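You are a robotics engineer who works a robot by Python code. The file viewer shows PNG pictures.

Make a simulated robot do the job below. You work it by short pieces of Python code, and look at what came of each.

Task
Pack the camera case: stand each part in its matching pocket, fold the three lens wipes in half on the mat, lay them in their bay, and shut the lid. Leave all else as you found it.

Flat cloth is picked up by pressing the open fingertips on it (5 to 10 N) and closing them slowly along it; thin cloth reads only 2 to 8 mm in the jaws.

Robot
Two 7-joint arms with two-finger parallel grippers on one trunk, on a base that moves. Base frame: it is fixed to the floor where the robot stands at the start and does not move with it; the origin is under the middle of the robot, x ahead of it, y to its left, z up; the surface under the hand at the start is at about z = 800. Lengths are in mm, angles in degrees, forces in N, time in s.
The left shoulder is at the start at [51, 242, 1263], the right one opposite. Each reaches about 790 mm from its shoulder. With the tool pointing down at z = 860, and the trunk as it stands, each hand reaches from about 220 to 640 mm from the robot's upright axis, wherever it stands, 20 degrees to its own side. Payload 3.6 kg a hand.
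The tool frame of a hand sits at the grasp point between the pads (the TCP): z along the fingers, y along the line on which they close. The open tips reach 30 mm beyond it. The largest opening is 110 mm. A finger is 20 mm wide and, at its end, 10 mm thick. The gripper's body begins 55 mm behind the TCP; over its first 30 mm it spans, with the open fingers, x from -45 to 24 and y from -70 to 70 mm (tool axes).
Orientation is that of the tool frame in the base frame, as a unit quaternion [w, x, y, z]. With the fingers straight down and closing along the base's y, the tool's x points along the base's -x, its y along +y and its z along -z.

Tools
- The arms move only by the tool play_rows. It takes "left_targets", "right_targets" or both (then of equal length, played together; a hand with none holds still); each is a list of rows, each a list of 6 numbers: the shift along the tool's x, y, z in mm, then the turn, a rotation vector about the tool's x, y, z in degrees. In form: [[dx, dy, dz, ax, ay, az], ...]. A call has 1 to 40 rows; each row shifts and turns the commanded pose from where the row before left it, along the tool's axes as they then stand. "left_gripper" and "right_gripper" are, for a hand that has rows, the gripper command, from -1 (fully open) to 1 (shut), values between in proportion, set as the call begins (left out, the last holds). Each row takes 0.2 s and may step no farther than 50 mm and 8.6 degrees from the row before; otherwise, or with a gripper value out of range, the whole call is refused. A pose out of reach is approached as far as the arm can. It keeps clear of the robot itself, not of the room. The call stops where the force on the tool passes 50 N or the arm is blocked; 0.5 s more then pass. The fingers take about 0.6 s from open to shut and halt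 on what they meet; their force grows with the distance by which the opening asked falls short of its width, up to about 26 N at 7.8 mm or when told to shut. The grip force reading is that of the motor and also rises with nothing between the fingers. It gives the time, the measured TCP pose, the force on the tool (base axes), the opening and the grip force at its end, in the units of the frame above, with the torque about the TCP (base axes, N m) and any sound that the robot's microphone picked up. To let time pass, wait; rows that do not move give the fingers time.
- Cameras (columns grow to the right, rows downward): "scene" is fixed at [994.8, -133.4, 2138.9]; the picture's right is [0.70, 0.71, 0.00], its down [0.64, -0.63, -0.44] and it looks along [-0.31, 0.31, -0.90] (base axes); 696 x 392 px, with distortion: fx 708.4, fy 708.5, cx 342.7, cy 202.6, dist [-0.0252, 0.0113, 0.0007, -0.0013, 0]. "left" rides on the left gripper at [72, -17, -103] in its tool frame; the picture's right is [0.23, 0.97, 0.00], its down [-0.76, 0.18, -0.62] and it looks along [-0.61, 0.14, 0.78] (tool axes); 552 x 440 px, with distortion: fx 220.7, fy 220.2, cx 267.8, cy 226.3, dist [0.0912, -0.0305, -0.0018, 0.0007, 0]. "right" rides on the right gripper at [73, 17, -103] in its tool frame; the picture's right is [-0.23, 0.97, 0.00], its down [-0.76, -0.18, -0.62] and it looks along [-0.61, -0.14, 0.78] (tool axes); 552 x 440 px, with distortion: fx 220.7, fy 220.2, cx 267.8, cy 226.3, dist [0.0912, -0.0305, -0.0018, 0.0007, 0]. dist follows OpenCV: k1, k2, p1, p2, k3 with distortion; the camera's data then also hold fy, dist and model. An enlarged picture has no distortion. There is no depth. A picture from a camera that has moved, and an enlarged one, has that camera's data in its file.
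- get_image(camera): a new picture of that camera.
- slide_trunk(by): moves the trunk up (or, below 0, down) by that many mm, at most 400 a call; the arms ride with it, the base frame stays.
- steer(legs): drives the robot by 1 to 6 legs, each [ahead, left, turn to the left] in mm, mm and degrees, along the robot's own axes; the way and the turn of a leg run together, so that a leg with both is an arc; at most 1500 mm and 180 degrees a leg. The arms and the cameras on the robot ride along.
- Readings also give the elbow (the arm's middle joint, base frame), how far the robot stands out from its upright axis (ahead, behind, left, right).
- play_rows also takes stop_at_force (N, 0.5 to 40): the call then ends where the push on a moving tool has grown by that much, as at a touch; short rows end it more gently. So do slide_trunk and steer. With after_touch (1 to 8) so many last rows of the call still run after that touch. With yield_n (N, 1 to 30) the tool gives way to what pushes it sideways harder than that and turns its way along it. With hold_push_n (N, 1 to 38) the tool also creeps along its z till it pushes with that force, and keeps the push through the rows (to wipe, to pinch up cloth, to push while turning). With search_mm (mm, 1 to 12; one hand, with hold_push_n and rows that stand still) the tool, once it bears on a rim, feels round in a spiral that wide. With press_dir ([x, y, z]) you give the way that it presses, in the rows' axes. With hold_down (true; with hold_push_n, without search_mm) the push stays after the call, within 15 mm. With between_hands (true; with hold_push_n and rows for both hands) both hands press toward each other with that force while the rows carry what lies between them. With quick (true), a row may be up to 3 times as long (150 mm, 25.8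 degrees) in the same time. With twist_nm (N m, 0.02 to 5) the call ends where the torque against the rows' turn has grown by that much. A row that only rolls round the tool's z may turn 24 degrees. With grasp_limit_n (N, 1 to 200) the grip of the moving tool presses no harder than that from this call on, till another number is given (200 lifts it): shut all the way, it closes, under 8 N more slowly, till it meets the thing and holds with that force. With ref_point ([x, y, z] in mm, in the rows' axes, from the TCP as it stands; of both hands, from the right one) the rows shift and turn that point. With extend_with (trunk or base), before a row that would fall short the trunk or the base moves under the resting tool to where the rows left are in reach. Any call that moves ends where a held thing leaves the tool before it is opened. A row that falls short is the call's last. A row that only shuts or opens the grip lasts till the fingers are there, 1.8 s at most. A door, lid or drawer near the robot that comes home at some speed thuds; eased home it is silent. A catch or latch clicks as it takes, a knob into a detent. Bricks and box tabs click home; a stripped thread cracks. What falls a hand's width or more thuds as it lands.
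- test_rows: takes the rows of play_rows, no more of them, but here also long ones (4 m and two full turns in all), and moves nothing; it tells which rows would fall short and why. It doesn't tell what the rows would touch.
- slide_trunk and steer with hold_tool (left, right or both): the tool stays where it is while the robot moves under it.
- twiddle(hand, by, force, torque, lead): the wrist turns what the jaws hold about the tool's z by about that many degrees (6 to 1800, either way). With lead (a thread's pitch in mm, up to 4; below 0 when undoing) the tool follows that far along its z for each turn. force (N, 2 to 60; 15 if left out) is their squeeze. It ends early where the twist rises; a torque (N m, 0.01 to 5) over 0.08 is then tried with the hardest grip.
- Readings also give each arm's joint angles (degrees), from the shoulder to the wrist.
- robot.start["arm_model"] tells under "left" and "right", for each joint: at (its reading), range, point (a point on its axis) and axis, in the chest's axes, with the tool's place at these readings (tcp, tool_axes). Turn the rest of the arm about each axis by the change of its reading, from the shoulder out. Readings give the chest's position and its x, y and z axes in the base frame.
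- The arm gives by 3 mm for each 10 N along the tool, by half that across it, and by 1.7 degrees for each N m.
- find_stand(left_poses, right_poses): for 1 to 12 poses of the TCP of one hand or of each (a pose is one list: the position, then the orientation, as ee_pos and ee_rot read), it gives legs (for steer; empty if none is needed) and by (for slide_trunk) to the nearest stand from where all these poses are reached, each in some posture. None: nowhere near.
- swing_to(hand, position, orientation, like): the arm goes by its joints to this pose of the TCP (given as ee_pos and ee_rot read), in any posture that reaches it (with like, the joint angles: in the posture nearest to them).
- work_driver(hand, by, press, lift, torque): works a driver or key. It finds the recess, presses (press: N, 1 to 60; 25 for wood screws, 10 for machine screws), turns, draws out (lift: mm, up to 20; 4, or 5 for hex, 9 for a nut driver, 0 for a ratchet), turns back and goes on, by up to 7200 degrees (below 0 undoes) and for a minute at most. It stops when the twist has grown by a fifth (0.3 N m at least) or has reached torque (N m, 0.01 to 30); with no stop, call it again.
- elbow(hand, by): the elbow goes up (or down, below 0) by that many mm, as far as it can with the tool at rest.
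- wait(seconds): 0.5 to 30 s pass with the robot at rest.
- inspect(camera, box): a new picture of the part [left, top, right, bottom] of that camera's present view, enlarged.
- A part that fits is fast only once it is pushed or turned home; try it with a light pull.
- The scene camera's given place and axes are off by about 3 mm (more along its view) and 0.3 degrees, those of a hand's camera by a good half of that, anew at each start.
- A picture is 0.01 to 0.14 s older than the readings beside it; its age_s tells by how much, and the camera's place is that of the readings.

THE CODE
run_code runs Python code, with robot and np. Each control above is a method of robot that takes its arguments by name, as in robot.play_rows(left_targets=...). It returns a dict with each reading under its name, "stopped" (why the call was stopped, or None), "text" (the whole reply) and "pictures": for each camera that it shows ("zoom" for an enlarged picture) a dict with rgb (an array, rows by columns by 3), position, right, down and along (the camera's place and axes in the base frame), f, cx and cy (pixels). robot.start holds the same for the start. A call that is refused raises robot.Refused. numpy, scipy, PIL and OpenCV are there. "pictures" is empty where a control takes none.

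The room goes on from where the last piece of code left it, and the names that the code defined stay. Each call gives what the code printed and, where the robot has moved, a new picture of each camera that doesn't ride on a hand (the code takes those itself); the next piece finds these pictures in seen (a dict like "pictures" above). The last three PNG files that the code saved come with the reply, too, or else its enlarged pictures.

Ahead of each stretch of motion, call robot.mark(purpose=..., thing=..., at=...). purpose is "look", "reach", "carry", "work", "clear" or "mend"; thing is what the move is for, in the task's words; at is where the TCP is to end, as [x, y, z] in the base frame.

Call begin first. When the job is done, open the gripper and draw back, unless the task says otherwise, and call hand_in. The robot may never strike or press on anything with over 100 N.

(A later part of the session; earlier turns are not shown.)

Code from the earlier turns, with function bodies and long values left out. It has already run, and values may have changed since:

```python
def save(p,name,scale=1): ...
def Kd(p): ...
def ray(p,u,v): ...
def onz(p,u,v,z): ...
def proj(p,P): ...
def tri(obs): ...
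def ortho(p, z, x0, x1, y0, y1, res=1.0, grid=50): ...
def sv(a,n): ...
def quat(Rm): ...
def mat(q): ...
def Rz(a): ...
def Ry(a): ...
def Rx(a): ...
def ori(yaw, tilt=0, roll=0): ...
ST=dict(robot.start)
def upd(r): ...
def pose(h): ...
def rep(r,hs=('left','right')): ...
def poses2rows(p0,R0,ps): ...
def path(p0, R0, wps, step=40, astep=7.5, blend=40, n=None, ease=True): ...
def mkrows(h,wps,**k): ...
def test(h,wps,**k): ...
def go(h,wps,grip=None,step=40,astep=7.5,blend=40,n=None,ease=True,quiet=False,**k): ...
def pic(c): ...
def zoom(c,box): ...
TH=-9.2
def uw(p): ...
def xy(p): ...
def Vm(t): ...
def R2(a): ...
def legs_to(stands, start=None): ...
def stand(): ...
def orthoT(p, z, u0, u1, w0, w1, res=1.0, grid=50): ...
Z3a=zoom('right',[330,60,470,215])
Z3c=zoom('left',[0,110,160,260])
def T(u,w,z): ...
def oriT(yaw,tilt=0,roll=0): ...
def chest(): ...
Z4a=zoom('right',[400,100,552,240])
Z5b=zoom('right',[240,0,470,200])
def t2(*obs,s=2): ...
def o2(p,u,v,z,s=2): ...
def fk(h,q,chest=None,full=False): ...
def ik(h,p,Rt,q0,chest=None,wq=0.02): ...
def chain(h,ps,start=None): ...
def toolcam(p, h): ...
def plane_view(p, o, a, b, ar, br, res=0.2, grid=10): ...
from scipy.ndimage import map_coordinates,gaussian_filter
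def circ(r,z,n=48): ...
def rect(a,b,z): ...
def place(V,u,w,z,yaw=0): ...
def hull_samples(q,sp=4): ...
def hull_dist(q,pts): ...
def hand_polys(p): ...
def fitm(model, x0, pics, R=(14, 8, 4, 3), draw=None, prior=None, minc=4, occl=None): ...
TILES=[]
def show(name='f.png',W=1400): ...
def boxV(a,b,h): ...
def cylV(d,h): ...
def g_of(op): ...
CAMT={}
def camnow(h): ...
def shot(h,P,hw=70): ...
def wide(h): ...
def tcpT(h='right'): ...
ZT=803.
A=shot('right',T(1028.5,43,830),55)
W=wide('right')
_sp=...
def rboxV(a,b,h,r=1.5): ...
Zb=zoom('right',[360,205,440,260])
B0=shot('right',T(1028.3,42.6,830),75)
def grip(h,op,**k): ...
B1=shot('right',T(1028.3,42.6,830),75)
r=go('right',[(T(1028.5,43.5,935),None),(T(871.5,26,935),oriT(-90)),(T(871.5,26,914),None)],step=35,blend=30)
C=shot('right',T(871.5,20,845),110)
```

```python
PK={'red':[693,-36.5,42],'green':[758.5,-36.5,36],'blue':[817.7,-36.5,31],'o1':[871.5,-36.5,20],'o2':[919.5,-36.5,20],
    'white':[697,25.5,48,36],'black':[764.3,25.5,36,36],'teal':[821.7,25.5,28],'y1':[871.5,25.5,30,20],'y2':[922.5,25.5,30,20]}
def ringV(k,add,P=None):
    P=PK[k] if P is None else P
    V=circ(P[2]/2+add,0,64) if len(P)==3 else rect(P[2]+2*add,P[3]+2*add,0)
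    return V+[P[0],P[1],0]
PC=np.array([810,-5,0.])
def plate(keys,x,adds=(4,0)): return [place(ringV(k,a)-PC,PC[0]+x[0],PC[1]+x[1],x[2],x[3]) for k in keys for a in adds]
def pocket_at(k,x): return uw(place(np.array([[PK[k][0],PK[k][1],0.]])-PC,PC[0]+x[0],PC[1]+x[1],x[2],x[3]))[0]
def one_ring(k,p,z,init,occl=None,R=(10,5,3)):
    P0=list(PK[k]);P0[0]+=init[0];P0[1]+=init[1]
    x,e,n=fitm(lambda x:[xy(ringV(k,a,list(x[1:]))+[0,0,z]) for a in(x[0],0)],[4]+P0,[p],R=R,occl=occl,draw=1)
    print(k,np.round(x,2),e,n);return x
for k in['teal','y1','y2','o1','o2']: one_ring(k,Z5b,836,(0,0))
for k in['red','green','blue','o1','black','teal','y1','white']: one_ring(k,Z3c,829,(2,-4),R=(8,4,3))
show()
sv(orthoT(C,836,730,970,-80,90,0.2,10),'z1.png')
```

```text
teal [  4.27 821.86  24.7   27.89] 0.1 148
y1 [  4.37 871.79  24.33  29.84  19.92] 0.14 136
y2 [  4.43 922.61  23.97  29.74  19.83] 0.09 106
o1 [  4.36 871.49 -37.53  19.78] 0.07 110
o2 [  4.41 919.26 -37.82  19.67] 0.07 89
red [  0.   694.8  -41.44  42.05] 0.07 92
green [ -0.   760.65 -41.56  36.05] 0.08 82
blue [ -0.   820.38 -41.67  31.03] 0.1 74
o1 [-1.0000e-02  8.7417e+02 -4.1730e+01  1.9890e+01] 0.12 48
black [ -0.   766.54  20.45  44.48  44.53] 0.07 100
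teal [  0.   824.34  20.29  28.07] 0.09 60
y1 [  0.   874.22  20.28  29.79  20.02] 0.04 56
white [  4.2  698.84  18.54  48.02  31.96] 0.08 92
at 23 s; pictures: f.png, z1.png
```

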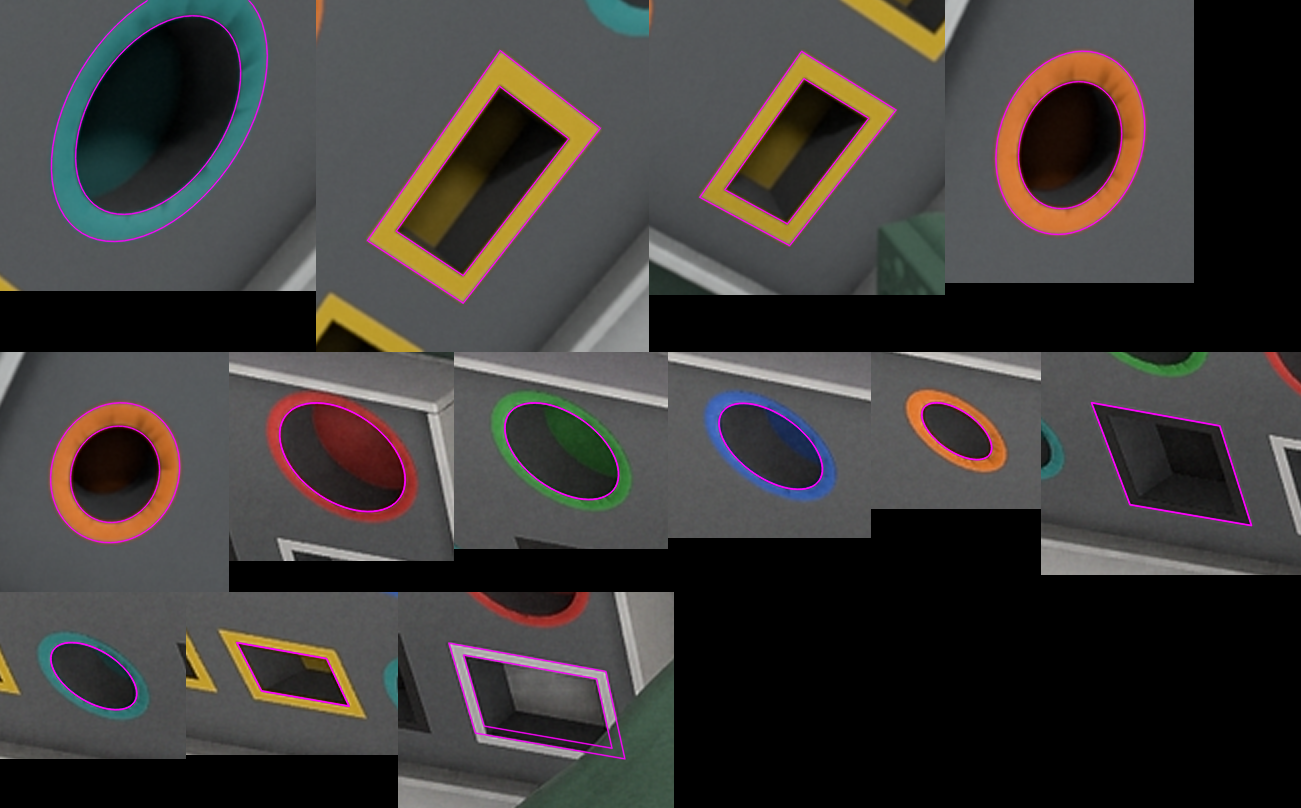

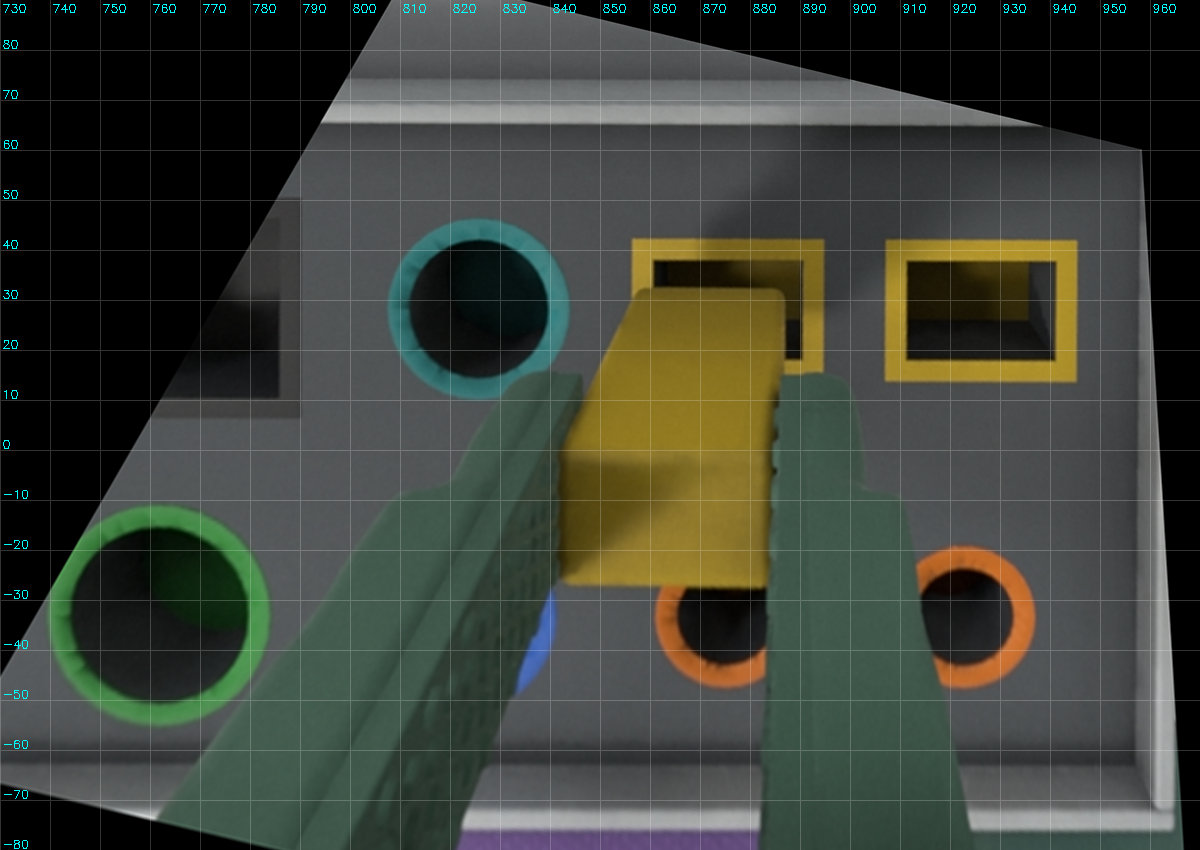

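```python
PK={'red':[692.2,-37.5,42],'green':[758.05,-37.5,36],'blue':[817.8,-37.5,31],'o1':[871.5,-37.5,20],'o2':[919.3,-37.5,20],
    'white':[696.2,24.5,48,36],'black':[763.9,24.5,36,36],'teal':[821.8,24.5,28],'y1':[871.7,24.5,30,20],'y2':[922.6,24.5,30,20]}
def coarse(model,x0,p,rng=8,occ=(),st=0.7):
    im=gaussian_filter(np.asarray(p['rgb']).astype(float),(1.5,1.5,0));g=np.sqrt(sum(np.gradient(im[...,j])[a]**2 for j in range(3) for a in(0,1)));g=np.minimum(g,8)
    polys=hand_polys(p)+[proj(p,V) for V in occ];x0=np.array(x0,float)
    def pts(x): return np.concatenate([proj(p,dens(V)) for V in model(x)])
    def dens(V):
        if len(V)>8: return V
        return np.concatenate([V+(np.roll(V,-1,0)-V)*t for t in np.linspace(0,1,12,endpoint=False)])
    q0=pts(x0);e=np.eye(len(x0));Ju=pts(x0+e[0])-q0;Jw=pts(x0+e[1])-q0
    ok=np.ones(len(q0),bool)
    for po in polys: ok&=hull_dist(po,q0)>6
    q0,Ju,Jw=q0[ok],Ju[ok],Jw[ok];best=(-1,0,0)
    for a in np.arange(-rng,rng+.01,st):
        for b in np.arange(-rng,rng+.01,st):
            q=q0+a*Ju+b*Jw;s=map_coordinates(g,[q[:,1],q[:,0]],order=1).sum()
            if s>best[0]: best=(s,a,b)
    x=x0.copy();x[0]+=best[1];x[1]+=best[2];return x
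FILLED=[]
def fit_plate(p,x0,occ=(),keys=None):
    keys=[k for k in PK if k not in FILLED or True] if keys is None else keys
    keys=[k for k in keys if (lambda q:-60<q[0]<610 and -60<q[1]<500)(proj(p,xy(pocket_at(k,x0)))[0])]
    md=lambda x:[place(ringV(k,a)-PC,PC[0]+x[0],PC[1]+x[1],x[2],x[3]) for k in keys for a in((4.3,) if k in FILLED else (4.3,0))]
    x=coarse(md,x0,p,occ=occ)
    return fitm(md,x,[p],R=(5,4,3),draw=1,occl=lambda x:list(occ))
def held_in_tool(V,p): tp,Rt,_=p['tool'];return (V-tp)@Rt
def held_now(Vt,p): tp,Rt,_=p['tool'];return Vt@Rt.T+tp
YV=rboxV(27.8,17.6,55.8)
xb,e,n=fitm(lambda x:[place(YV,x[0],x[1],806,x[2])],[1027.2,45.2,73.2],[B1],R=(6,4,3));print(xb,e)
foot=held_in_tool(T(xb[0],xb[1],806),B1);print('foot in tool',foot)
f0=uw(held_now(foot,C));print('pred foot',f0)
xc,e,n=fitm(lambda x:[place(YV,x[0],x[1],f0[2],x[2])],[f0[0],f0[1],0],[C],R=(6,4,3),draw=1);print('seen foot',xc,e)
xp,e,n=fit_plate(C,[4,4,836,0],occ=[place(YV,xc[0],xc[1],f0[2],xc[2])]);print(xp,e,n,pocket_at('y1',xp))
show()
```

```text
[1027.6029482    44.75400213   72.96439769] 0.52
foot in tool [ 1.43523795  1.12877103 65.79484576]
pred foot [872.24589135  28.50564099 847.91806505]
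seen foot [ 8.73045672e+02  2.84147171e+01 -2.86658852e-01] 0.43
[ 3.55356463e+00  3.55263439e+00  8.35301117e+02 -1.96604605e-01] 0.26 643 [875.35442742  27.8407439  835.30111677]
at 23 s; pictures: f.png
```

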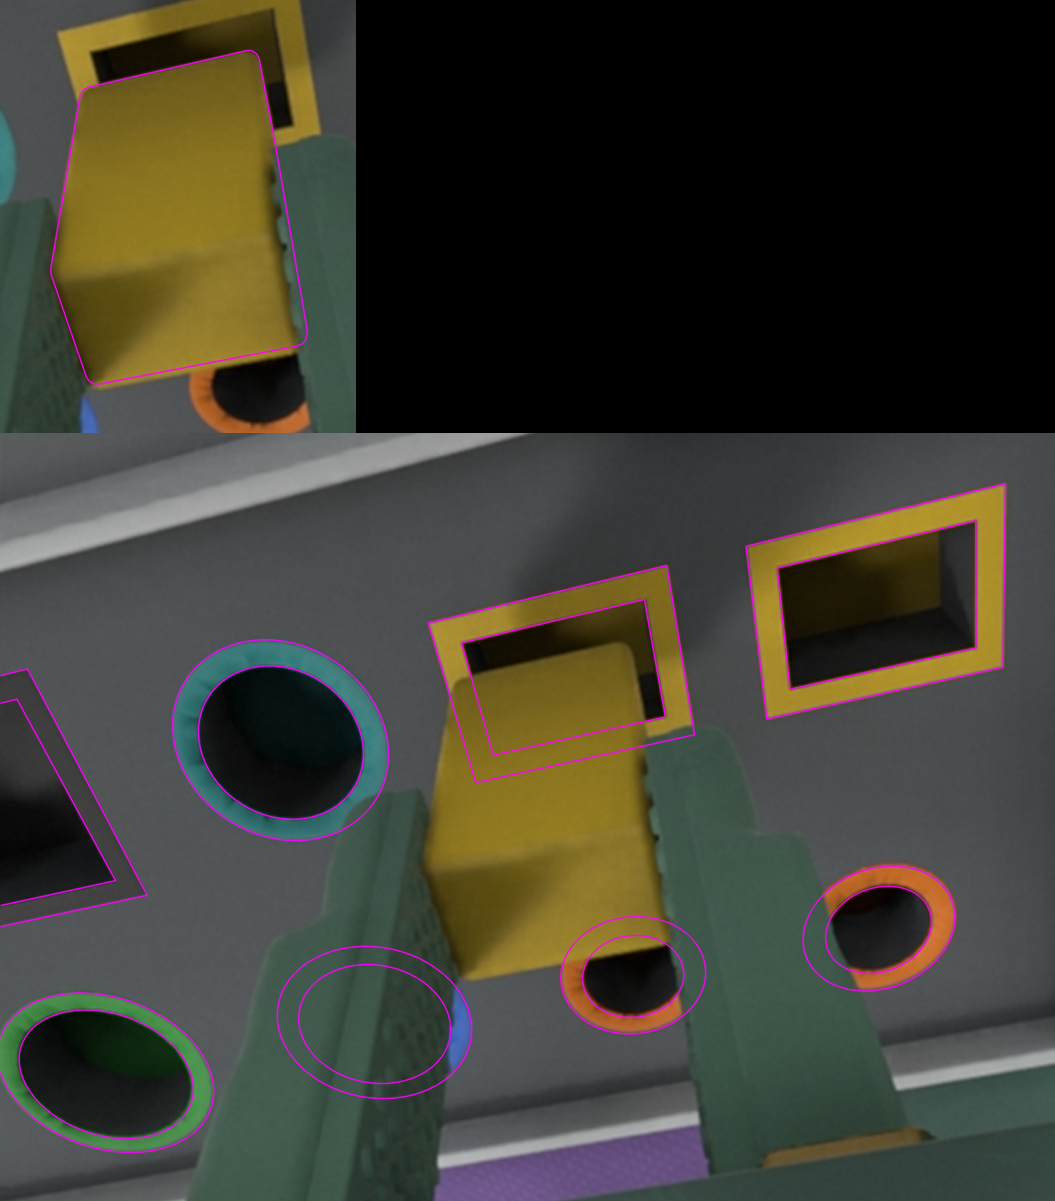

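```python
c=pocket_at('y2',xp)
for z in(804,807,810,813): print(z,o2(C,941,286,z),'corner',c[0]+15,c[1]-10)
def rel(h,steps,grip=None,quiet=False,**k):
    # steps: shifts in the table frame (u,w,z[,yaw]), one row each
    p,Rt=pose(h);ps=[];q=p;Rq=Rt
    for s in steps:
        q=q+xy(np.array(s[:3],float));Rq=Rz(s[3])@Rq if len(s)>3 else Rq;ps.append((q,Rq))
    if grip is not None: k[h+'_gripper']=grip
    r=upd(robot.play_rows(**{h+'_targets':poses2rows(p,Rt,ps)},**k))
    if not quiet: print('  stopped',r['stopped'],tcpT(h),'F',ST[h+'_contact_force'],'op',ST[h+'_opening'],'t',r['t'])
    return r
r=rel('right',[(2.3,-0.6,-5),(0,0,-4)])
C2=shot('right',T(871.5,20,845),110)
f0=uw(held_now(foot,C2));xc,e,n=fitm(lambda x:[place(YV,x[0],x[1],f0[2],x[2])],[f0[0]+.8,f0[1],0],[C2],R=(6,4,3));print('seen foot',xc,f0[2],e)
xp,e,n=fit_plate(C2,xp,occ=[place(YV,xc[0],xc[1],f0[2],xc[2])]);print(xp,e,n,pocket_at('y1',xp));TILES.clear()
sv(orthoT(C2,xp[2],840,910,0,55,0.08,5),'z1.png')
```

```text
804 [944.1  13.2 804. ] corner 941.254127759359 17.66608610036853
807 [943.3  14.3 807. ] corner 941.254127759359 17.66608610036853
810 [942.5  15.5 810. ] corner 941.254127759359 17.66608610036853
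813 [941.7  16.7 813. ] corner 941.254127759359 17.66608610036853
  stopped None (array([873.2,  25.6, 904.8]), -90.3) F [0.0, -0.3, -0.3] op 27.0 t 23.6
seen foot [ 8.75342976e+02  2.73778867e+01 -7.12664595e-01] 839.0180806719148 0.42
[ 3.68852646e+00  3.34081687e+00  8.35155609e+02 -1.85728976e-01] 0.25 663 [875.48382879  27.64065661 835.15560861]
at 24 s; pictures: scene, z1.png
```

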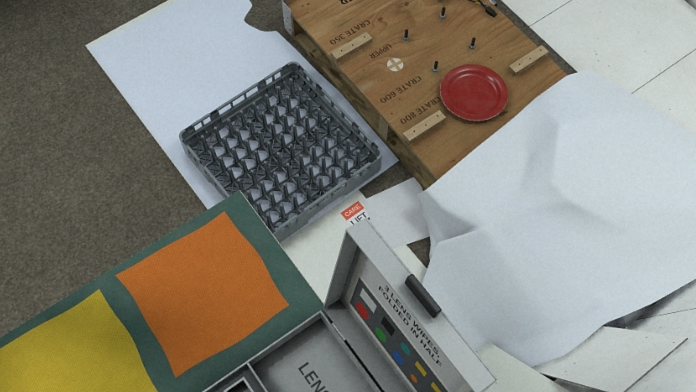

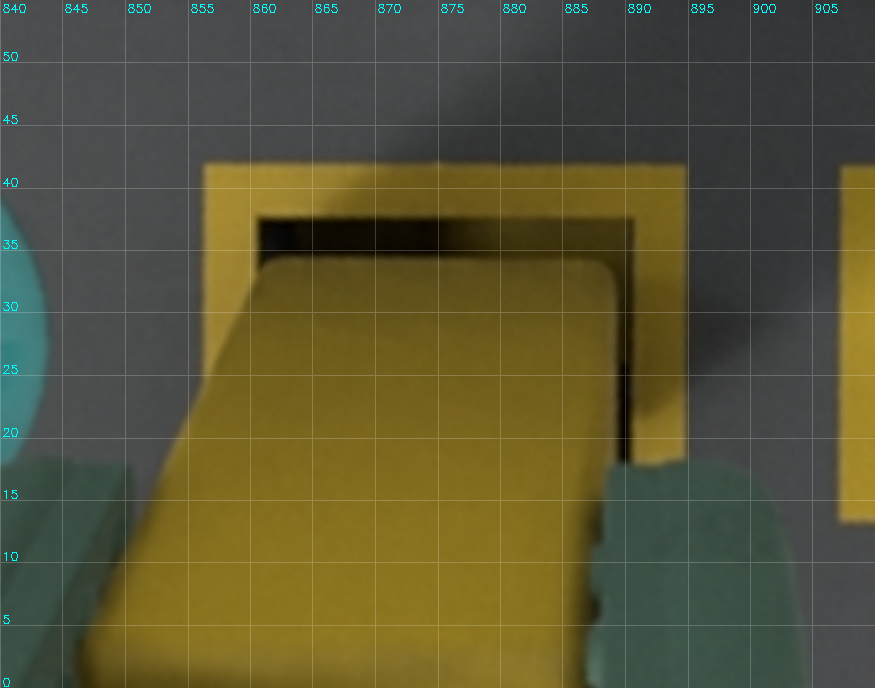

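```python
r=rel('right',[(0.1,0.3,-4)]+[(0,0,-5)]*4+[(0,0,-3)],stop_at_force=4)
print(r['text'][:300]);print('foot z',uw(pose('right')[0]+pose('right')[1]@foot))
C3=shot('right',T(871.5,20,845),110);save(C3,'z2.png',1.5)
```

```text
stopped stopped in row 6 (right hand): the force on the tool changed by as much as was asked; the commanded pose now lies on the row's line, as far along as the tool got (array([873.1,  27. , 881.4]), -90.3) F [-0.2, 0.1, -0.3] op 27.0 t 25.4
t: 25.4
left_ee_pos: [234.1, -301.8, 1024.4]
left_ee_rot: [0.002, 0.745, -0.667, -0.002]
left_contact_force: [0.1, 0.0, 0.2]
left_ft_torque: [0.01, 0.01, 0.0]
left_opening: 110.1
left_grasp_force: 0.0
left_joint angles: [135.7, 64.4, -97.3, 125.6, 155.6, -123.2, 104.7]
left_elbow: [16.8, -484.1, 115
foot z [874.30078315  28.94196989 815.61808067]
at 25 s; pictures: scene, z2.png
```

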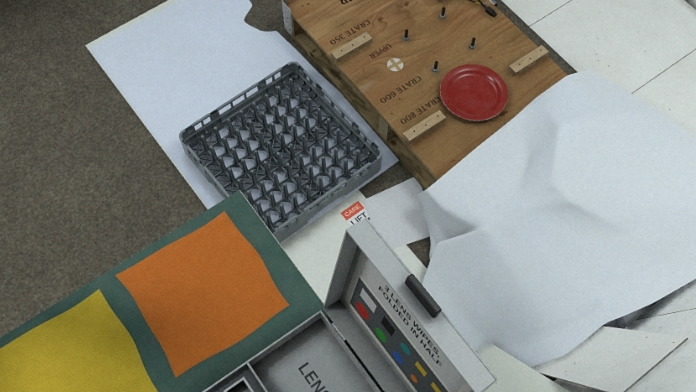

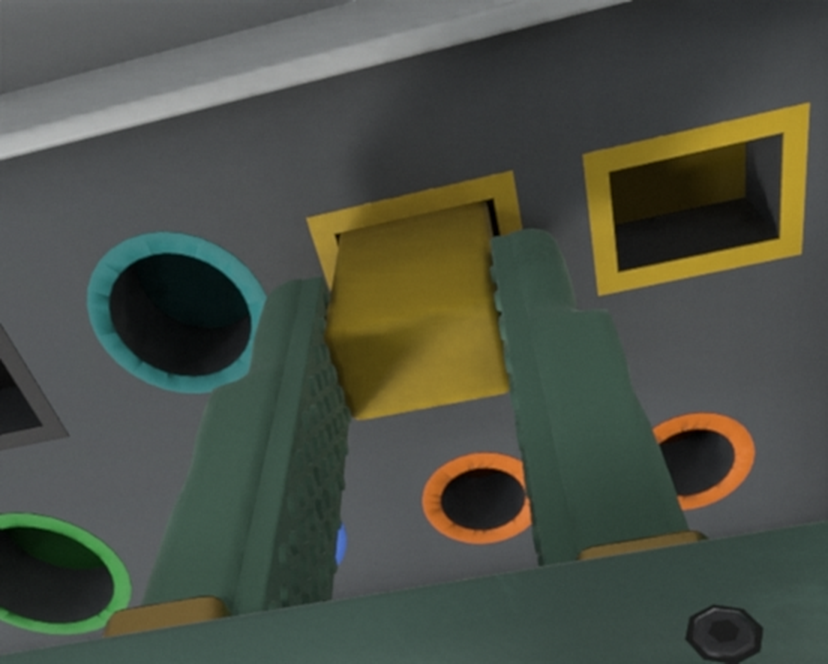

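```python
ZT=806.
def bottleM(x): return [place(cylV(x[3],x[4]),x[0],x[1],x[2]),place(circ(x[5]/2,x[6]),x[0],x[1],x[2])]
def bocc(x): return [place(cylV(x[5]+1,14),x[0],x[1],x[2]+x[6]-14.5)*1.0][:0]
print(fitm(bottleM,[1060,-28,803,26,45,17,62],[Z3a,Z4a],R=(8,4,3),draw=1))
FILLED.append('y1')
def release(h,op,thing):
    robot.mark(purpose='clear',thing=thing,at=list(pose(h)[0]+[0,0,35]));return grip(h,op)
release('right',37,'yellow block')
robot.mark(purpose='reach',thing='bottle',at=list(T(1061,-29,868)))
p=tcpT()[0]
r=go('right',[(T(p[0],p[1],925),None),(T(1062,-28,925),oriT(-90)),(T(1062,-28,912),None)],blend=20,step=40);print(tcpT())
A=shot('right',T(1062,-28,838),60)
x,e,n=fitm(bottleM,[1062,-28,806,26,45,17,62],[A],R=(20,10,5,3),draw=1,prior=[0,0,30,3,3,3,3]);print(x,e)
show()
```

```text
(array([1062.03781597,  -27.21442975,  803.36585127,   26.48032891,
         42.01794265,   15.81298517,   60.35380981]), 0.34, 195)
t 28.2 stopped None
right [1043.2 -197.5  912.9] z [ 0.001 -0.002 -1.   ] y [ 0.986 -0.165  0.002] F [-0.1, 0.1, 0.0] open 36.9 grip 0.0 q [89.1, 91.7, -70.4, 99.9, -127.1, 115.2, -13.9]
(array([1061.4,  -28.2,  912.9]), -90.3)
[1064.10472684  -28.02658119  805.99974483   25.95618981   41.94698428
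   15.31857848   60.95083944] 0.44
at 28 s; pictures: scene, f.png
```

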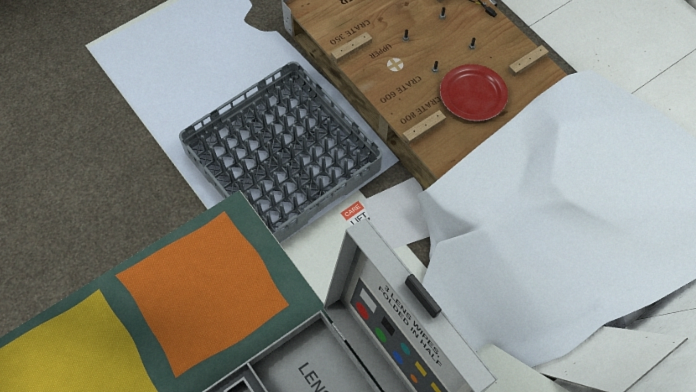

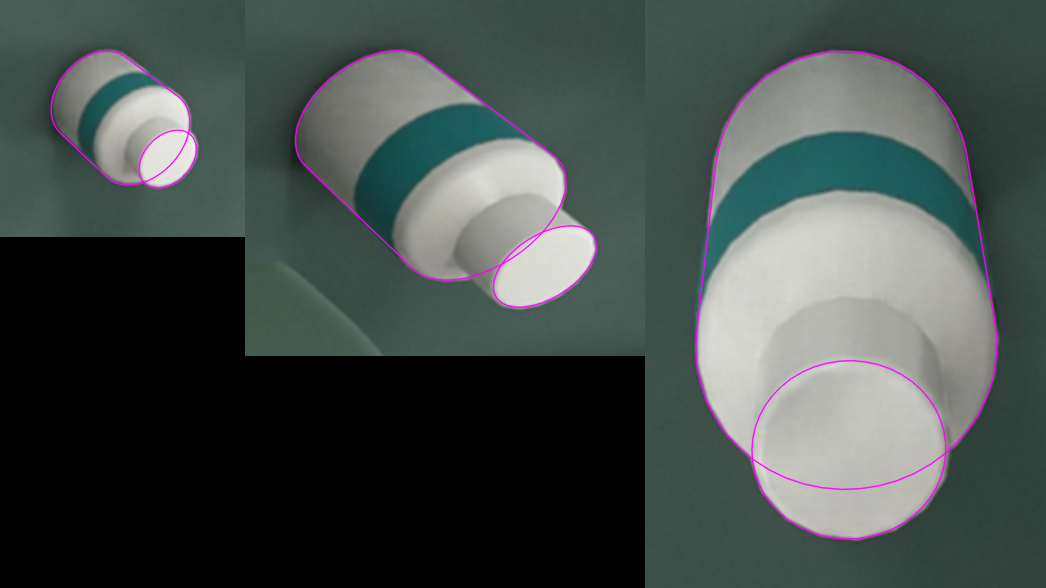

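```python
YOFF=1.6
def pickup(thing,M,x,ztcp,Rt,xoff=0.,yoff=YOFF,limit=None):
    # M(u,w,z,yaw) -> vertex sets; x = (u,w,yaw) as the camera sees it
    tgt=T(x[0],x[1],ztcp)-Rt[:,1]*yoff+np.append(Rt[:2,0],0)*xoff
    robot.mark(purpose='reach',thing=thing,at=list(tgt))
    go('right',[(tgt,Rt)],step=25,quiet=True)
    r=grip('right',0);print('gripped',ST['right_opening'],ST['right_grasp_force'],tcpT(),ST['right_contact_force'])
    B=shot('right',T(x[0],x[1],ZT+27),80)
    return B
def held_fit(M,B,u,w,z,yaw,round_=False,R=(10,6,4,3),draw=1):
    if round_: x,e,n=fitm(lambda x:M(x[0],x[1],z,0),[u,w],[B],R=R,draw=draw);x=np.append(x,0)
    else: x,e,n=fitm(lambda x:M(x[0],x[1],z,x[2]),[u,w,yaw],[B],R=R,draw=draw)
    print('held',np.round(x,2),round(z,1),e,n);return x
XP=xp.copy()
def carry_to(thing,key,foot,Rt,zc=None,zh=9,via=(),Rn=None):
    # foot: the part's bottom middle in the tool frame
    c=pocket_at(key,XP);p,R0_=pose('right')
    end=T(c[0],c[1],c[2]+zh)-Rt@foot
    zc=(882 if zc is None else zc)-(Rt@foot)[2]
    robot.mark(purpose='carry',thing=thing,at=list(end-[0,0,zh+20]))
    wps=[([p[0],p[1],zc],None)]+list(via)+[([end[0],end[1],zc],Rt),(end,None)]
    r=go('right',wps,step=40,blend=22,quiet=True);print('carried',r['stopped'],tcpT(),ST['right_opening'])
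def measure(M,key,foot,yaw=0,round_=False,draw=True):
    global XP
    p,Rt=pose('right');f0=uw(p+Rt@foot)
    C=shot('right',T(f0[0],f0[1],f0[2]+2),110)
    x=held_fit(M,C,f0[0],f0[1],f0[2],yaw,round_,R=(8,5,3),draw=draw)
    occ=M(x[0],x[1],f0[2],x[2])+[place(cylV(max(PK[k][2:])*(1.15 if len(PK[k])>3 else 1),38),*pocket_at(k,XP)) for k in FILLED]
    xp,e,n=fit_plate(C,XP,occ=occ);c=pocket_at(key,xp)
    if not draw: TILES.pop()
    d=np.array([c[0]-x[0],c[1]-x[1],c[2]-f0[2],xp[3]-x[2]+yaw])
    print('plate',np.round(xp,2),e,n,'pred foot',np.round(f0,1),'-> correct',np.round(d,2));XP=xp
    return d,C
BM=lambda u,w,z,yaw:bottleM([u,w,z,26,42,15.4,61])
B=pickup('bottle',BM,(1064.1,-28.0),863,oriT(-90))
x=held_fit(BM,B,1064,-28,ZT,0,True);foot=held_in_tool(T(x[0],x[1],ZT),B);print(foot)
carry_to('bottle','teal',foot,oriT(-90))
d,C=measure(BM,'teal',foot,round_=True);show()
```

```text
gripped 24.3 25.3 (array([1062.4,  -27.9,  863.7]), -89.7) [-0.1, 0.1, 0.0]
held [1063.97  -27.55    0.  ] 806.0 0.55 136
[ 0.39703398  1.2956763  57.70577089]
carried None (array([825.2,  27.4, 902.1]), -89.9) 24.3
held [826.44  27.66   0.  ] 844.4 0.51 102
plate [ 3.4700e+00  3.1600e+00  8.3515e+02 -1.9000e-01] 0.37 480 pred foot [826.3  27.7 844.4] -> correct [-1.07 -0.04 -9.24 -0.19]
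at 33 s; pictures: scene, f.png
```

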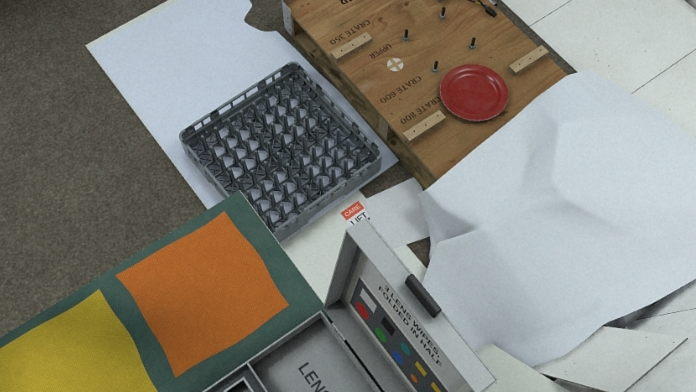

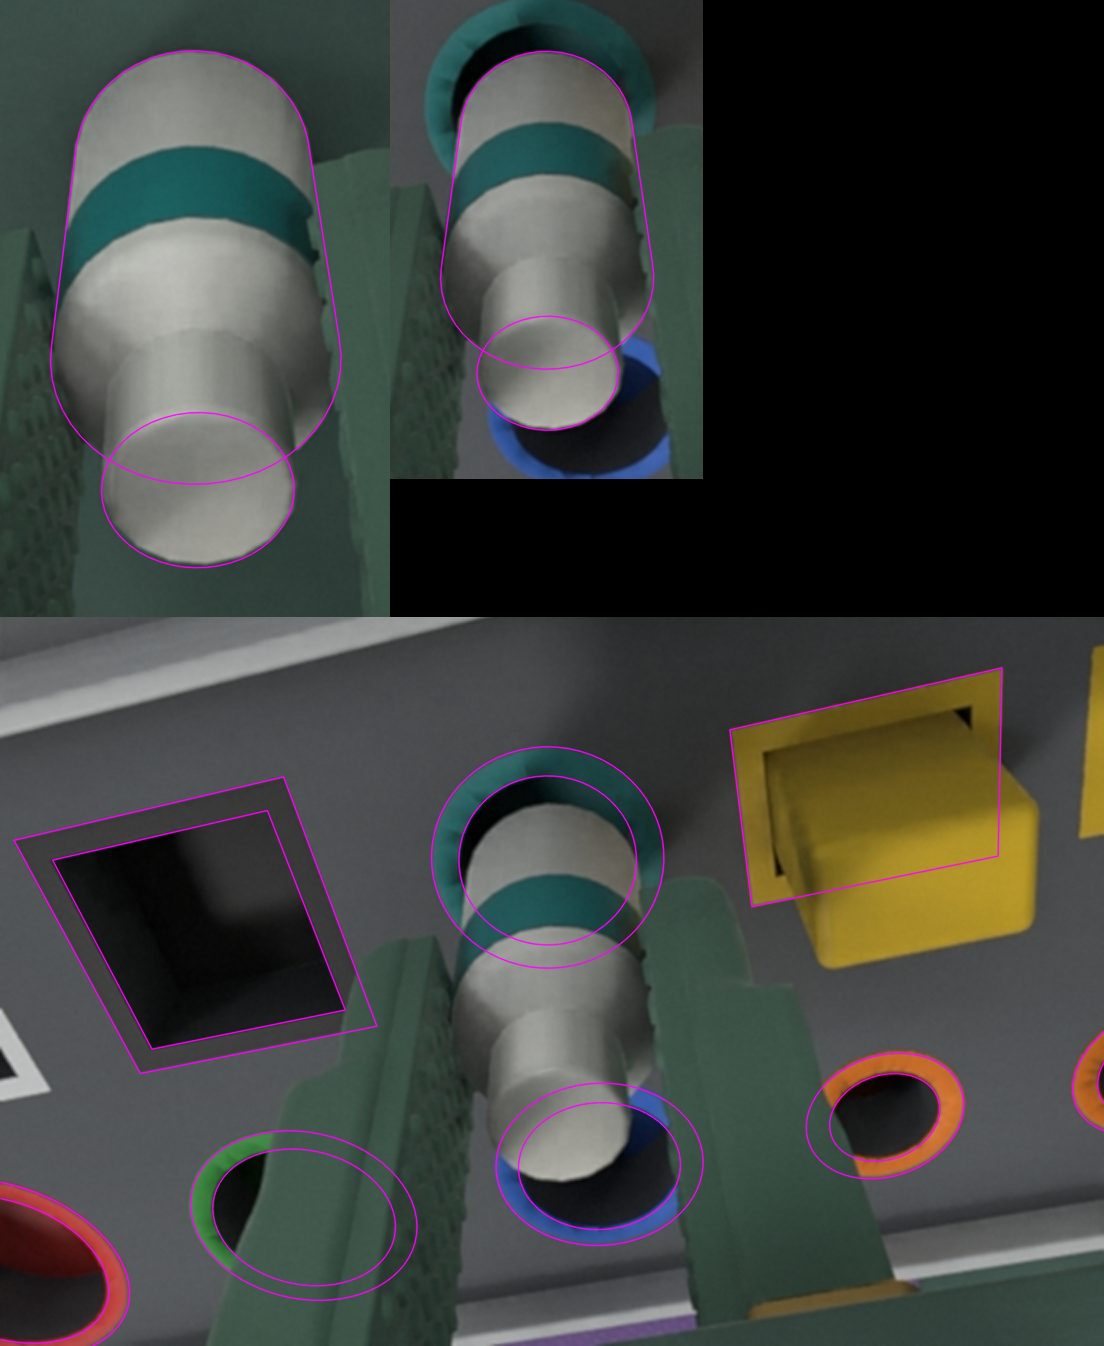

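```python
def insert(d,foot,yaw=True,depth=19.7):
    tot=-d[2]+depth
    st=[(d[0],d[1],-3)+((d[3],) if yaw else ()),(0,0,-2)]
    rest=tot+2.5-5;n=int(np.ceil(rest/5));st+=[(0,0,-rest/n)]*n
    z0=pose('right')[0][2];r=rel('right',st,stop_at_force=4,quiet=True)
    went=z0-pose('right')[0][2];print('insert: went',round(went,1),'of',round(tot,1),'stop',bool(r['stopped']),ST['right_contact_force'],tcpT())
    return abs(went-tot)<2.5
ok=insert(d,foot,yaw=False)
p=tcpT()[0]
wps=[(T(p[0],p[1],930),None),(T(1112.5,103,930),oriT(-80.3)),(T(1112.5,103,900),None)]
print(chain('right',[(w[0],w[1] if w[1] is not None else oriT(-85)) for w in wps]+[(T(1112,103,865),oriT(-80.3))]))
if ok:
    FILLED.append('teal');release('right',32,'bottle')
```

```text
insert: went 27.9 of 28.9 stop True [-0.2, 0.2, 0.1] (array([823.9,  27.4, 874.2]), -89.8)
every row is in reach
at 36 s; pictures: scene
```

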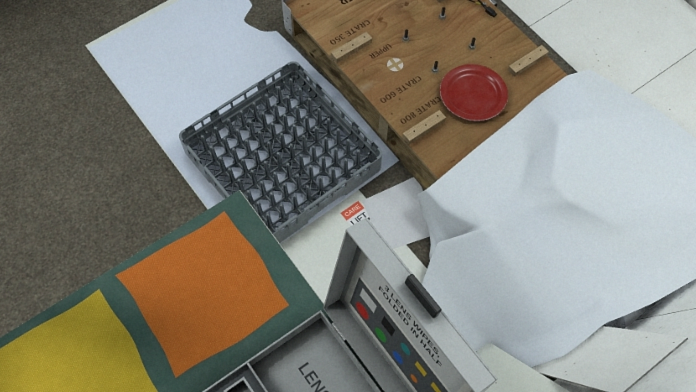

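```python
def to_part(thing,u,w,Rt,zh,op,ztcp,zc=928,via=()):
    robot.mark(purpose='reach',thing=thing,at=list(T(u,w,ztcp)))
    p,R0_=pose('right');tgt=T(u,w,zh)
    wps=[([p[0],p[1],zc],None)]+list(via)+[([tgt[0],tgt[1],max(zc,zh)],Rt)]+([(tgt,None)] if zh<zc-1 else [])
    ps=path(p,R0_,wps,step=40,blend=18)
    rows=poses2rows(p,R0_,ps)
    k=next(i for i,(q,_) in enumerate(ps) if q[2]>zc-16)+1
    r=upd(robot.play_rows(right_targets=rows[:k]))
    if not r['stopped']: r=upd(robot.play_rows(right_targets=rows[k:],right_gripper=g_of(op)))
    print('at part',r['stopped'],tcpT(),ST['right_opening'],ST['right_joint angles'],chest())
to_part('checkered cube',1113,103,oriT(-80.3),902,56,863)
A=shot('right',T(1113,103,830),75);W=wide('right');save(W,'r.png',1.5)
x,e,n=fitm(lambda x:[place(rboxV(x[3],x[3],x[4]),x[0],x[1],ZT,x[2])],[1114,103,9.7,34,46],[A],R=(20,10,5,3),draw=1);print(x,e);show()
```

```text
at part None (array([1113.8,  102. ,  902. ]), -80.5) 56.4 [100.1, 65.9, -77.5, 49.2, -135.6, 116.5, -49.9] (array([92.5,  2.4]), np.float64(1083.0), 14.9)
[1112.02347972  103.0703497    10.0195529    33.19127234   46.56311237] 0.38
at 39 s; pictures: scene, r.png, f.png
```

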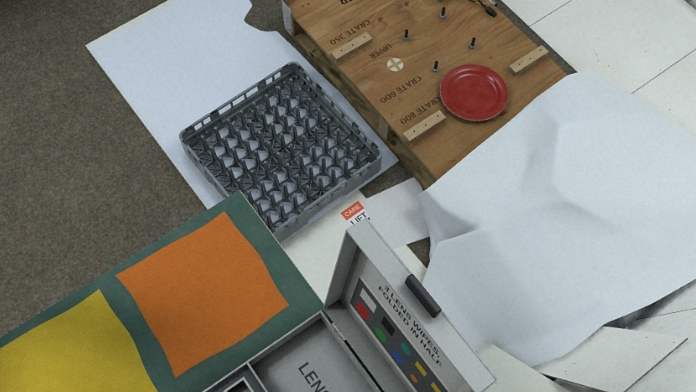

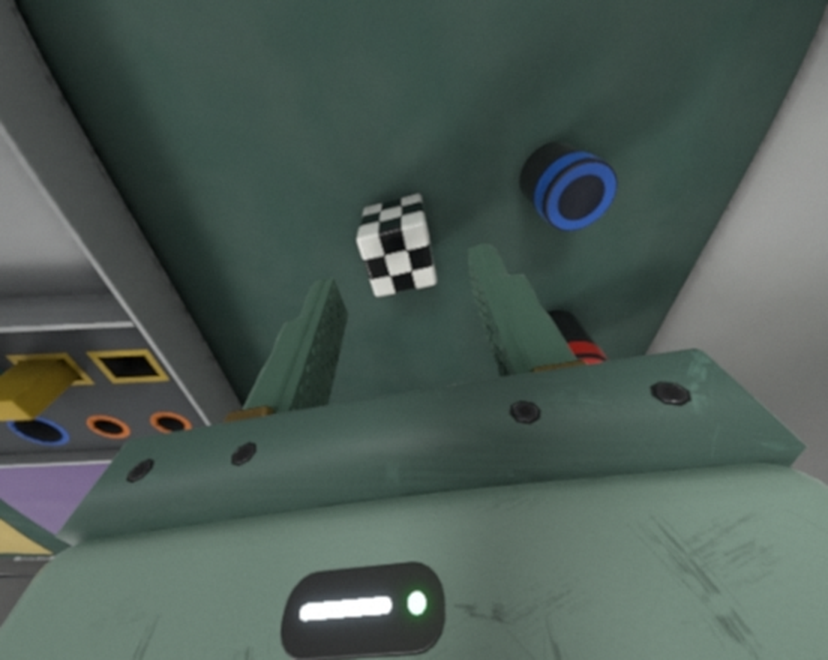

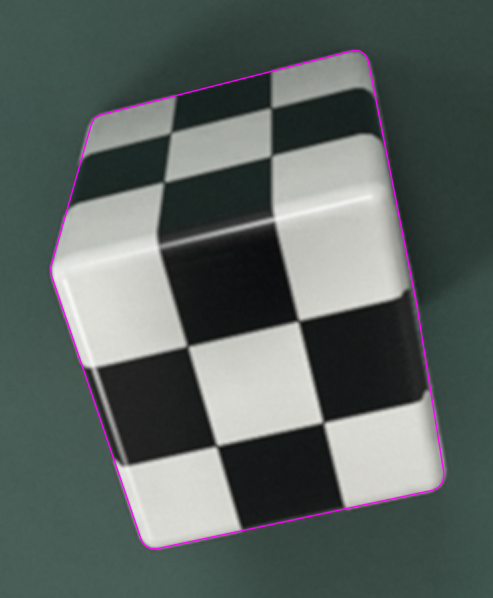

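```python
CM=lambda u,w,z,yaw:[place(rboxV(33.6,33.6,46),u,w,z,yaw)]
x,e,n=fitm(lambda x:CM(*x),[1112,103,805,10],[A],R=(8,4,3));print(x,e)
Zb=shot('right',T(1197,135,830),60)
print('blue',fitm(lambda x:[place(cylV(x[2],x[3]),x[0],x[1],805)],[1197,135,29,50],[Zb],R=(40,30,20,10,5,3),draw=1))
zc=x[2]
B=pickup('checkered cube',CM,(x[0],x[1]),863,oriT(x[3]-90))
x=held_fit(CM,B,x[0],x[1],zc,x[3]);foot=held_in_tool(T(x[0],x[1],zc),B);print(foot,'yaw in hand',x[2]-tcpT()[1]-90)
carry_to('checkered cube','black',foot,oriT(-90.2),zc=890)
d,C=measure(CM,'black',foot);show()
```

```text
[1112.03935666  102.68814021  805.48299053    9.92318143] 0.4
blue (array([1191.78700684,  129.09295529,   21.77313164,   51.83291118]), 1.18, 115)
gripped 33.0 26.3 (array([1110.5,  102.4,  863.3]), -80.0) [0.1, -0.8, 1.2]
held [1111.78  102.32   10.07] 805.5 0.65 120
[-0.10801127  1.23774789 57.81752157] yaw in hand 0.06906971984217591
carried None (array([765.4,  28.3, 900.9]), -90.2) 33.0
held [ 7.6708e+02  2.7840e+01 -2.8000e-01] 843.1 0.58 86
plate [ 3.1400e+00  2.3500e+00  8.3492e+02 -1.9000e-01] 0.39 467 pred foot [766.5  28.4 843.1] -> correct [ 0.06 -0.85 -8.16  0.09]
at 44 s; pictures: scene, f.png
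```

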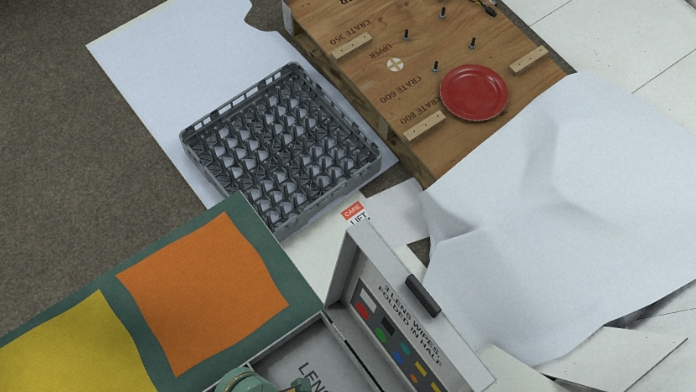

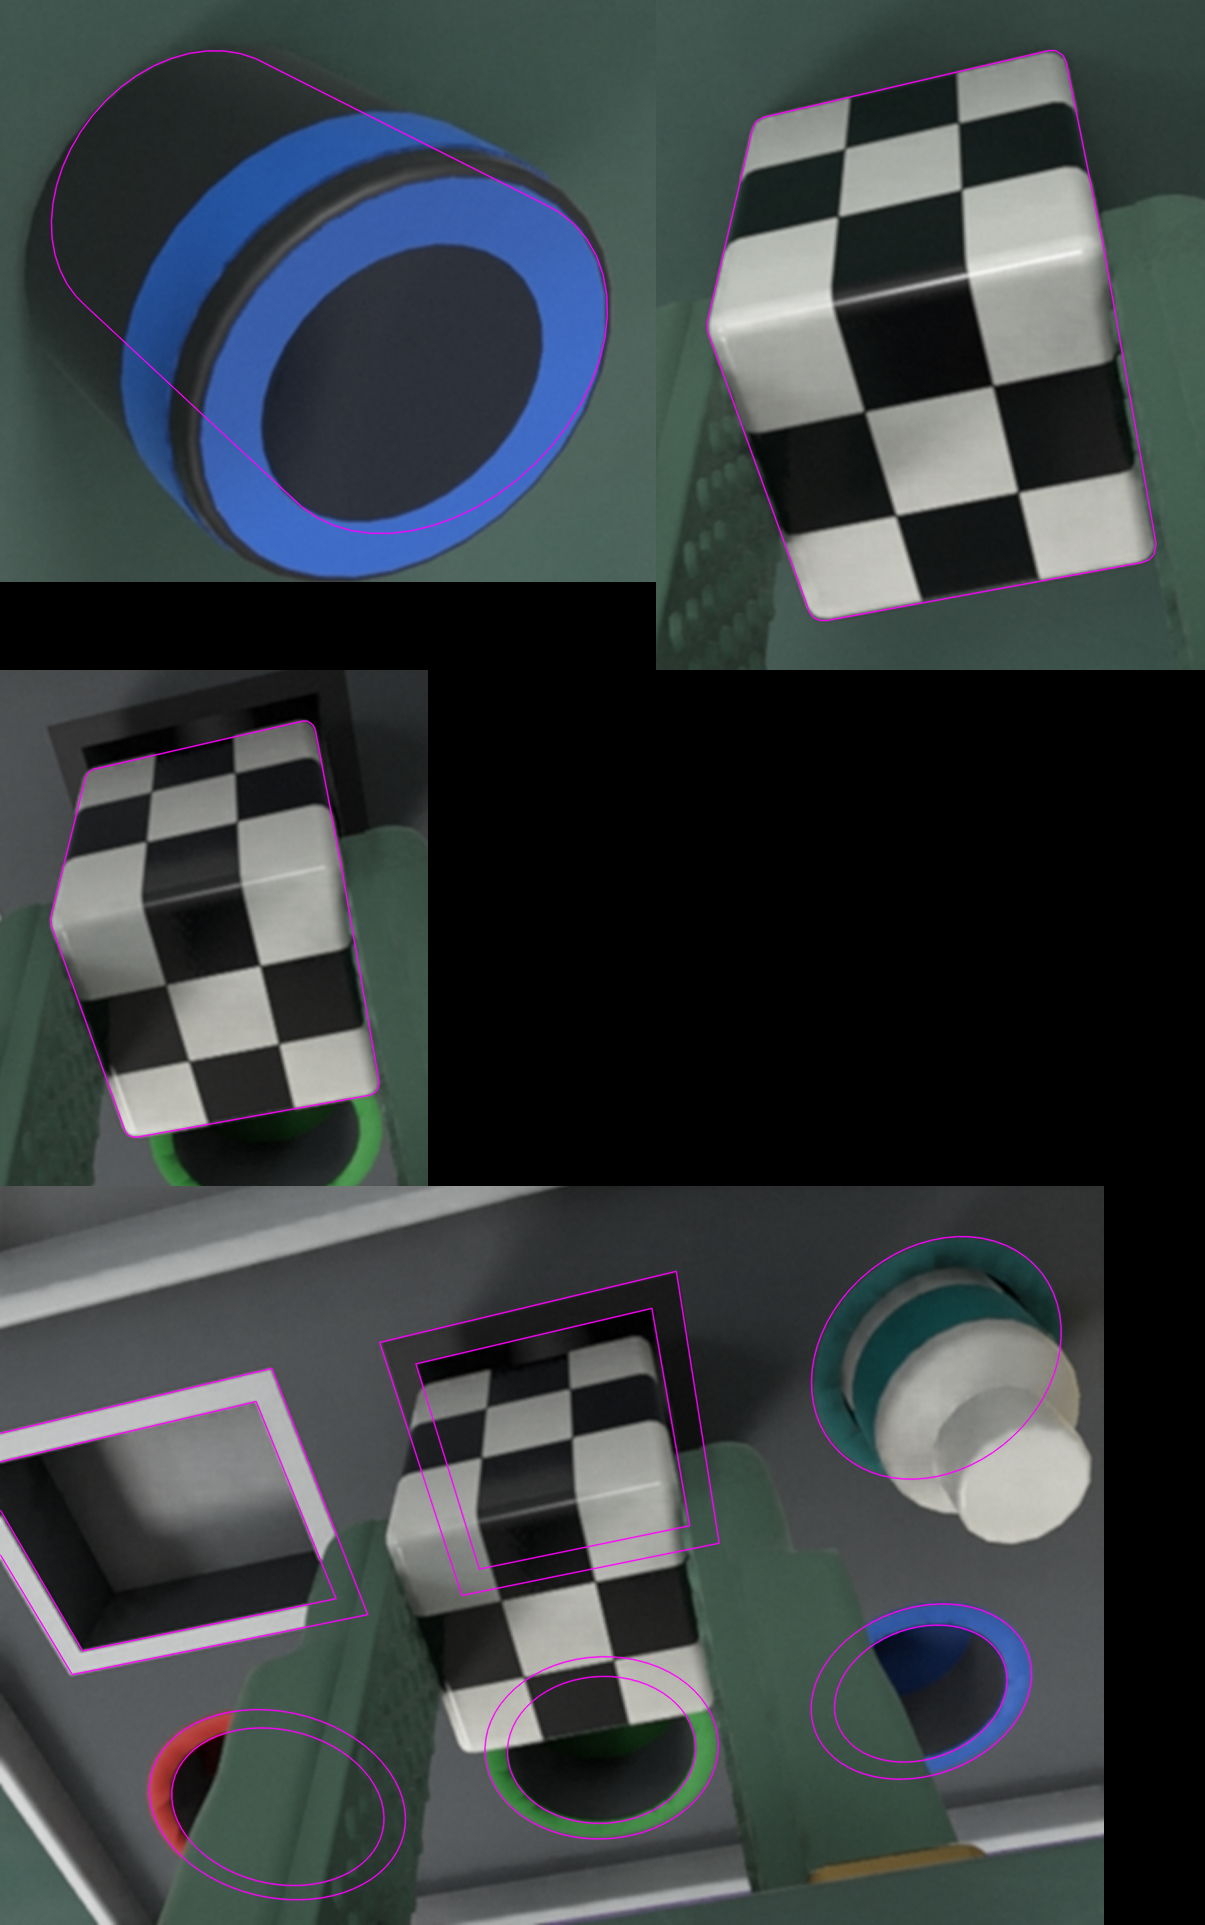

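```python
ok=insert(d,foot)
if ok: FILLED.append('black');release('right',40,'checkered cube')
def lensM(D,H): return lambda u,w,z,yaw:[place(np.concatenate([circ(D/2-1,0),circ(D/2,1),circ(D/2,H-1),circ(D/2-1,H)]),u,w,z)]
print('blue',fitm(lambda x:lensM(x[2],x[3])(x[0],x[1],805.5,0),[1191,127,29,50],[Zb],R=(12,8,5,3),draw=1,prior=[0,0,20,0]))
print('red',fitm(lambda x:lensM(40,x[2])(x[0],x[1],803,0),[1222,18,55],[Z3a],R=(12,8,5,3),draw=1,occl=lambda x:[np.array([onz(Z3a,a/2,b/2,900) for a,b in[(325,530),(325,700),(450,886),(900,886),(430,510)]])]))
show()
for yaw,tilt in[(-90,-15),(-100,-15),(-110,-15),(-100,-20),(-110,-10)]:
    Rt=oriT(yaw,tilt);g=T(1191,127,847)-22*Rt[:,2]
    print(yaw,tilt,chain('right',[(T(767,27,930),oriT(-90)),(g+[0,0,55],Rt),(g,Rt),(g+[0,0,75],Rt),(T(821,-45,940),oriT(-90,tilt)),(T(821,-45,880),oriT(-90,tilt))])[:200])
```

```text
insert: went 27.1 of 27.9 stop True [0.0, -0.3, -0.6] (array([765.8,  27.9, 873.8]), -90.2)
blue (array([1191.99539943,  126.71517305,   26.61701103,   47.79967736]), 0.33, 176)
red (array([1218.54577306,   18.63115167,   52.73200268]), 0.18, 32)
-90 -15 every row is in reach
-100 -15 every row is in reach
-110 -15 every row is in reach
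-100 -20 every row is in reach
-110 -10 every row is in reach
at 47 s; pictures: scene, f.png
```

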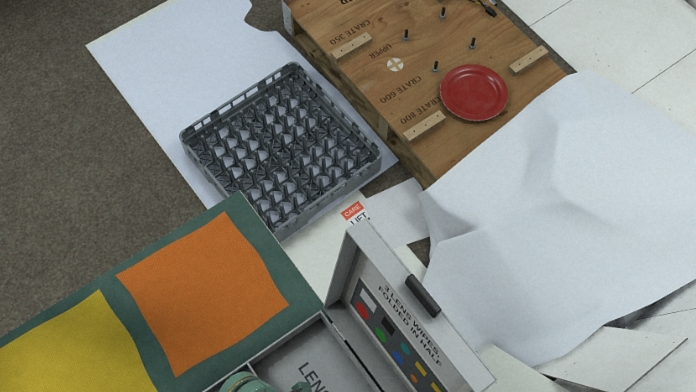

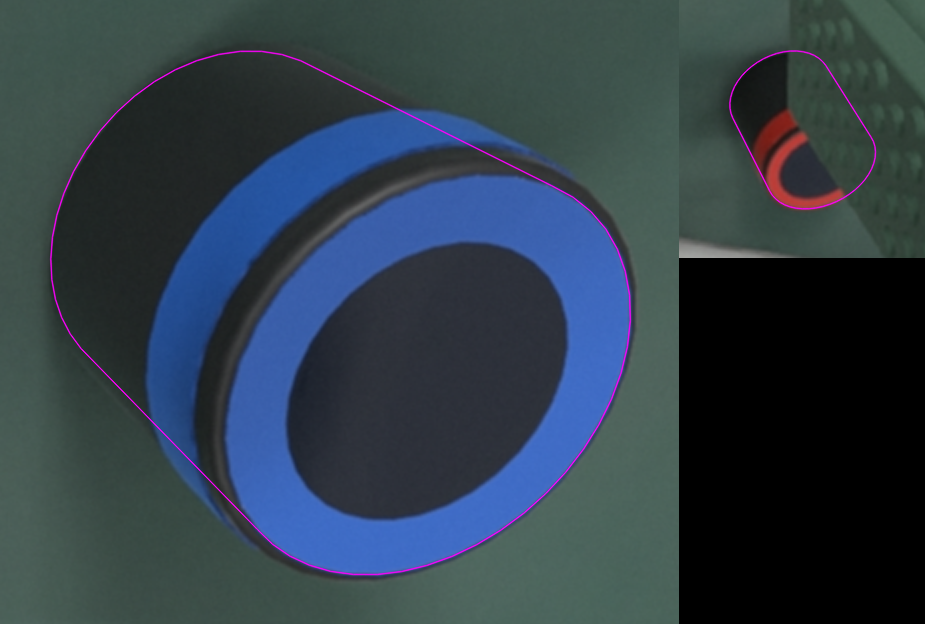

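```python
def lensM(D,H,Do,Di): return lambda u,w,z,yaw:[place(np.concatenate([circ(D/2-1.2,0),circ(D/2,1.2),circ(D/2,H-1.5),circ(D/2-1.5,H)]),u,w,z),place(circ(Di/2,H),u,w,z),place(circ(Do/2,H),u,w,z)]
x,e,n=fitm(lambda x:lensM(29,x[2],x[3],x[4])(x[0],x[1],805.5,0)[1:],[1192,127,47.5,26,18],[Zb],R=(16,10,5,3),prior=[0,0,10,0,0]);print(x,e)
Rt=oriT(-93,-14)
g=T(1192,127,847)-22*Rt[:,2];gt=uw(g);print(gt)
to_part('blue lens',gt[0],gt[1],Rt,gt[2]+38,52,gt[2])
A=shot('right',T(1192,127,830),70);W=wide('right');save(W,'r.png',1.5)
x,e,n=fitm(lambda x:lensM(29,x[2],x[3],x[4])(x[0],x[1],805.5,0)[1:],x,[A],R=(25,16,10,5,3),prior=[0,0,10,10,10]);print(x,e)
x,e,n=fitm(lambda x:lensM(29,x[2],x[3],x[4])(x[0],x[1],805.5,0),x,[A],R=(5,4,3),draw=1);print(x,e);show()
```

```text
[1191.71365239  126.89452508   47.49999998   26.44737201   18.39034179] 0.2
[1191.7214533   121.6850123   868.34650598]
at part None (array([1192. ,  121.3,  907.9]), -92.8) 51.9 [94.7, 67.8, -64.9, 38.7, -132.9, 99.9, -43.2] (array([92.3,  2.2]), np.float64(1083.5), 14.8)
[1193.98902209  125.71043916   47.5061467    26.6736156    18.42616732] 0.17
[1192.70066488  122.68596944   34.41428884   28.72458177   19.84151795] 0.33
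at 51 s; pictures: scene, r.png, f.png
```

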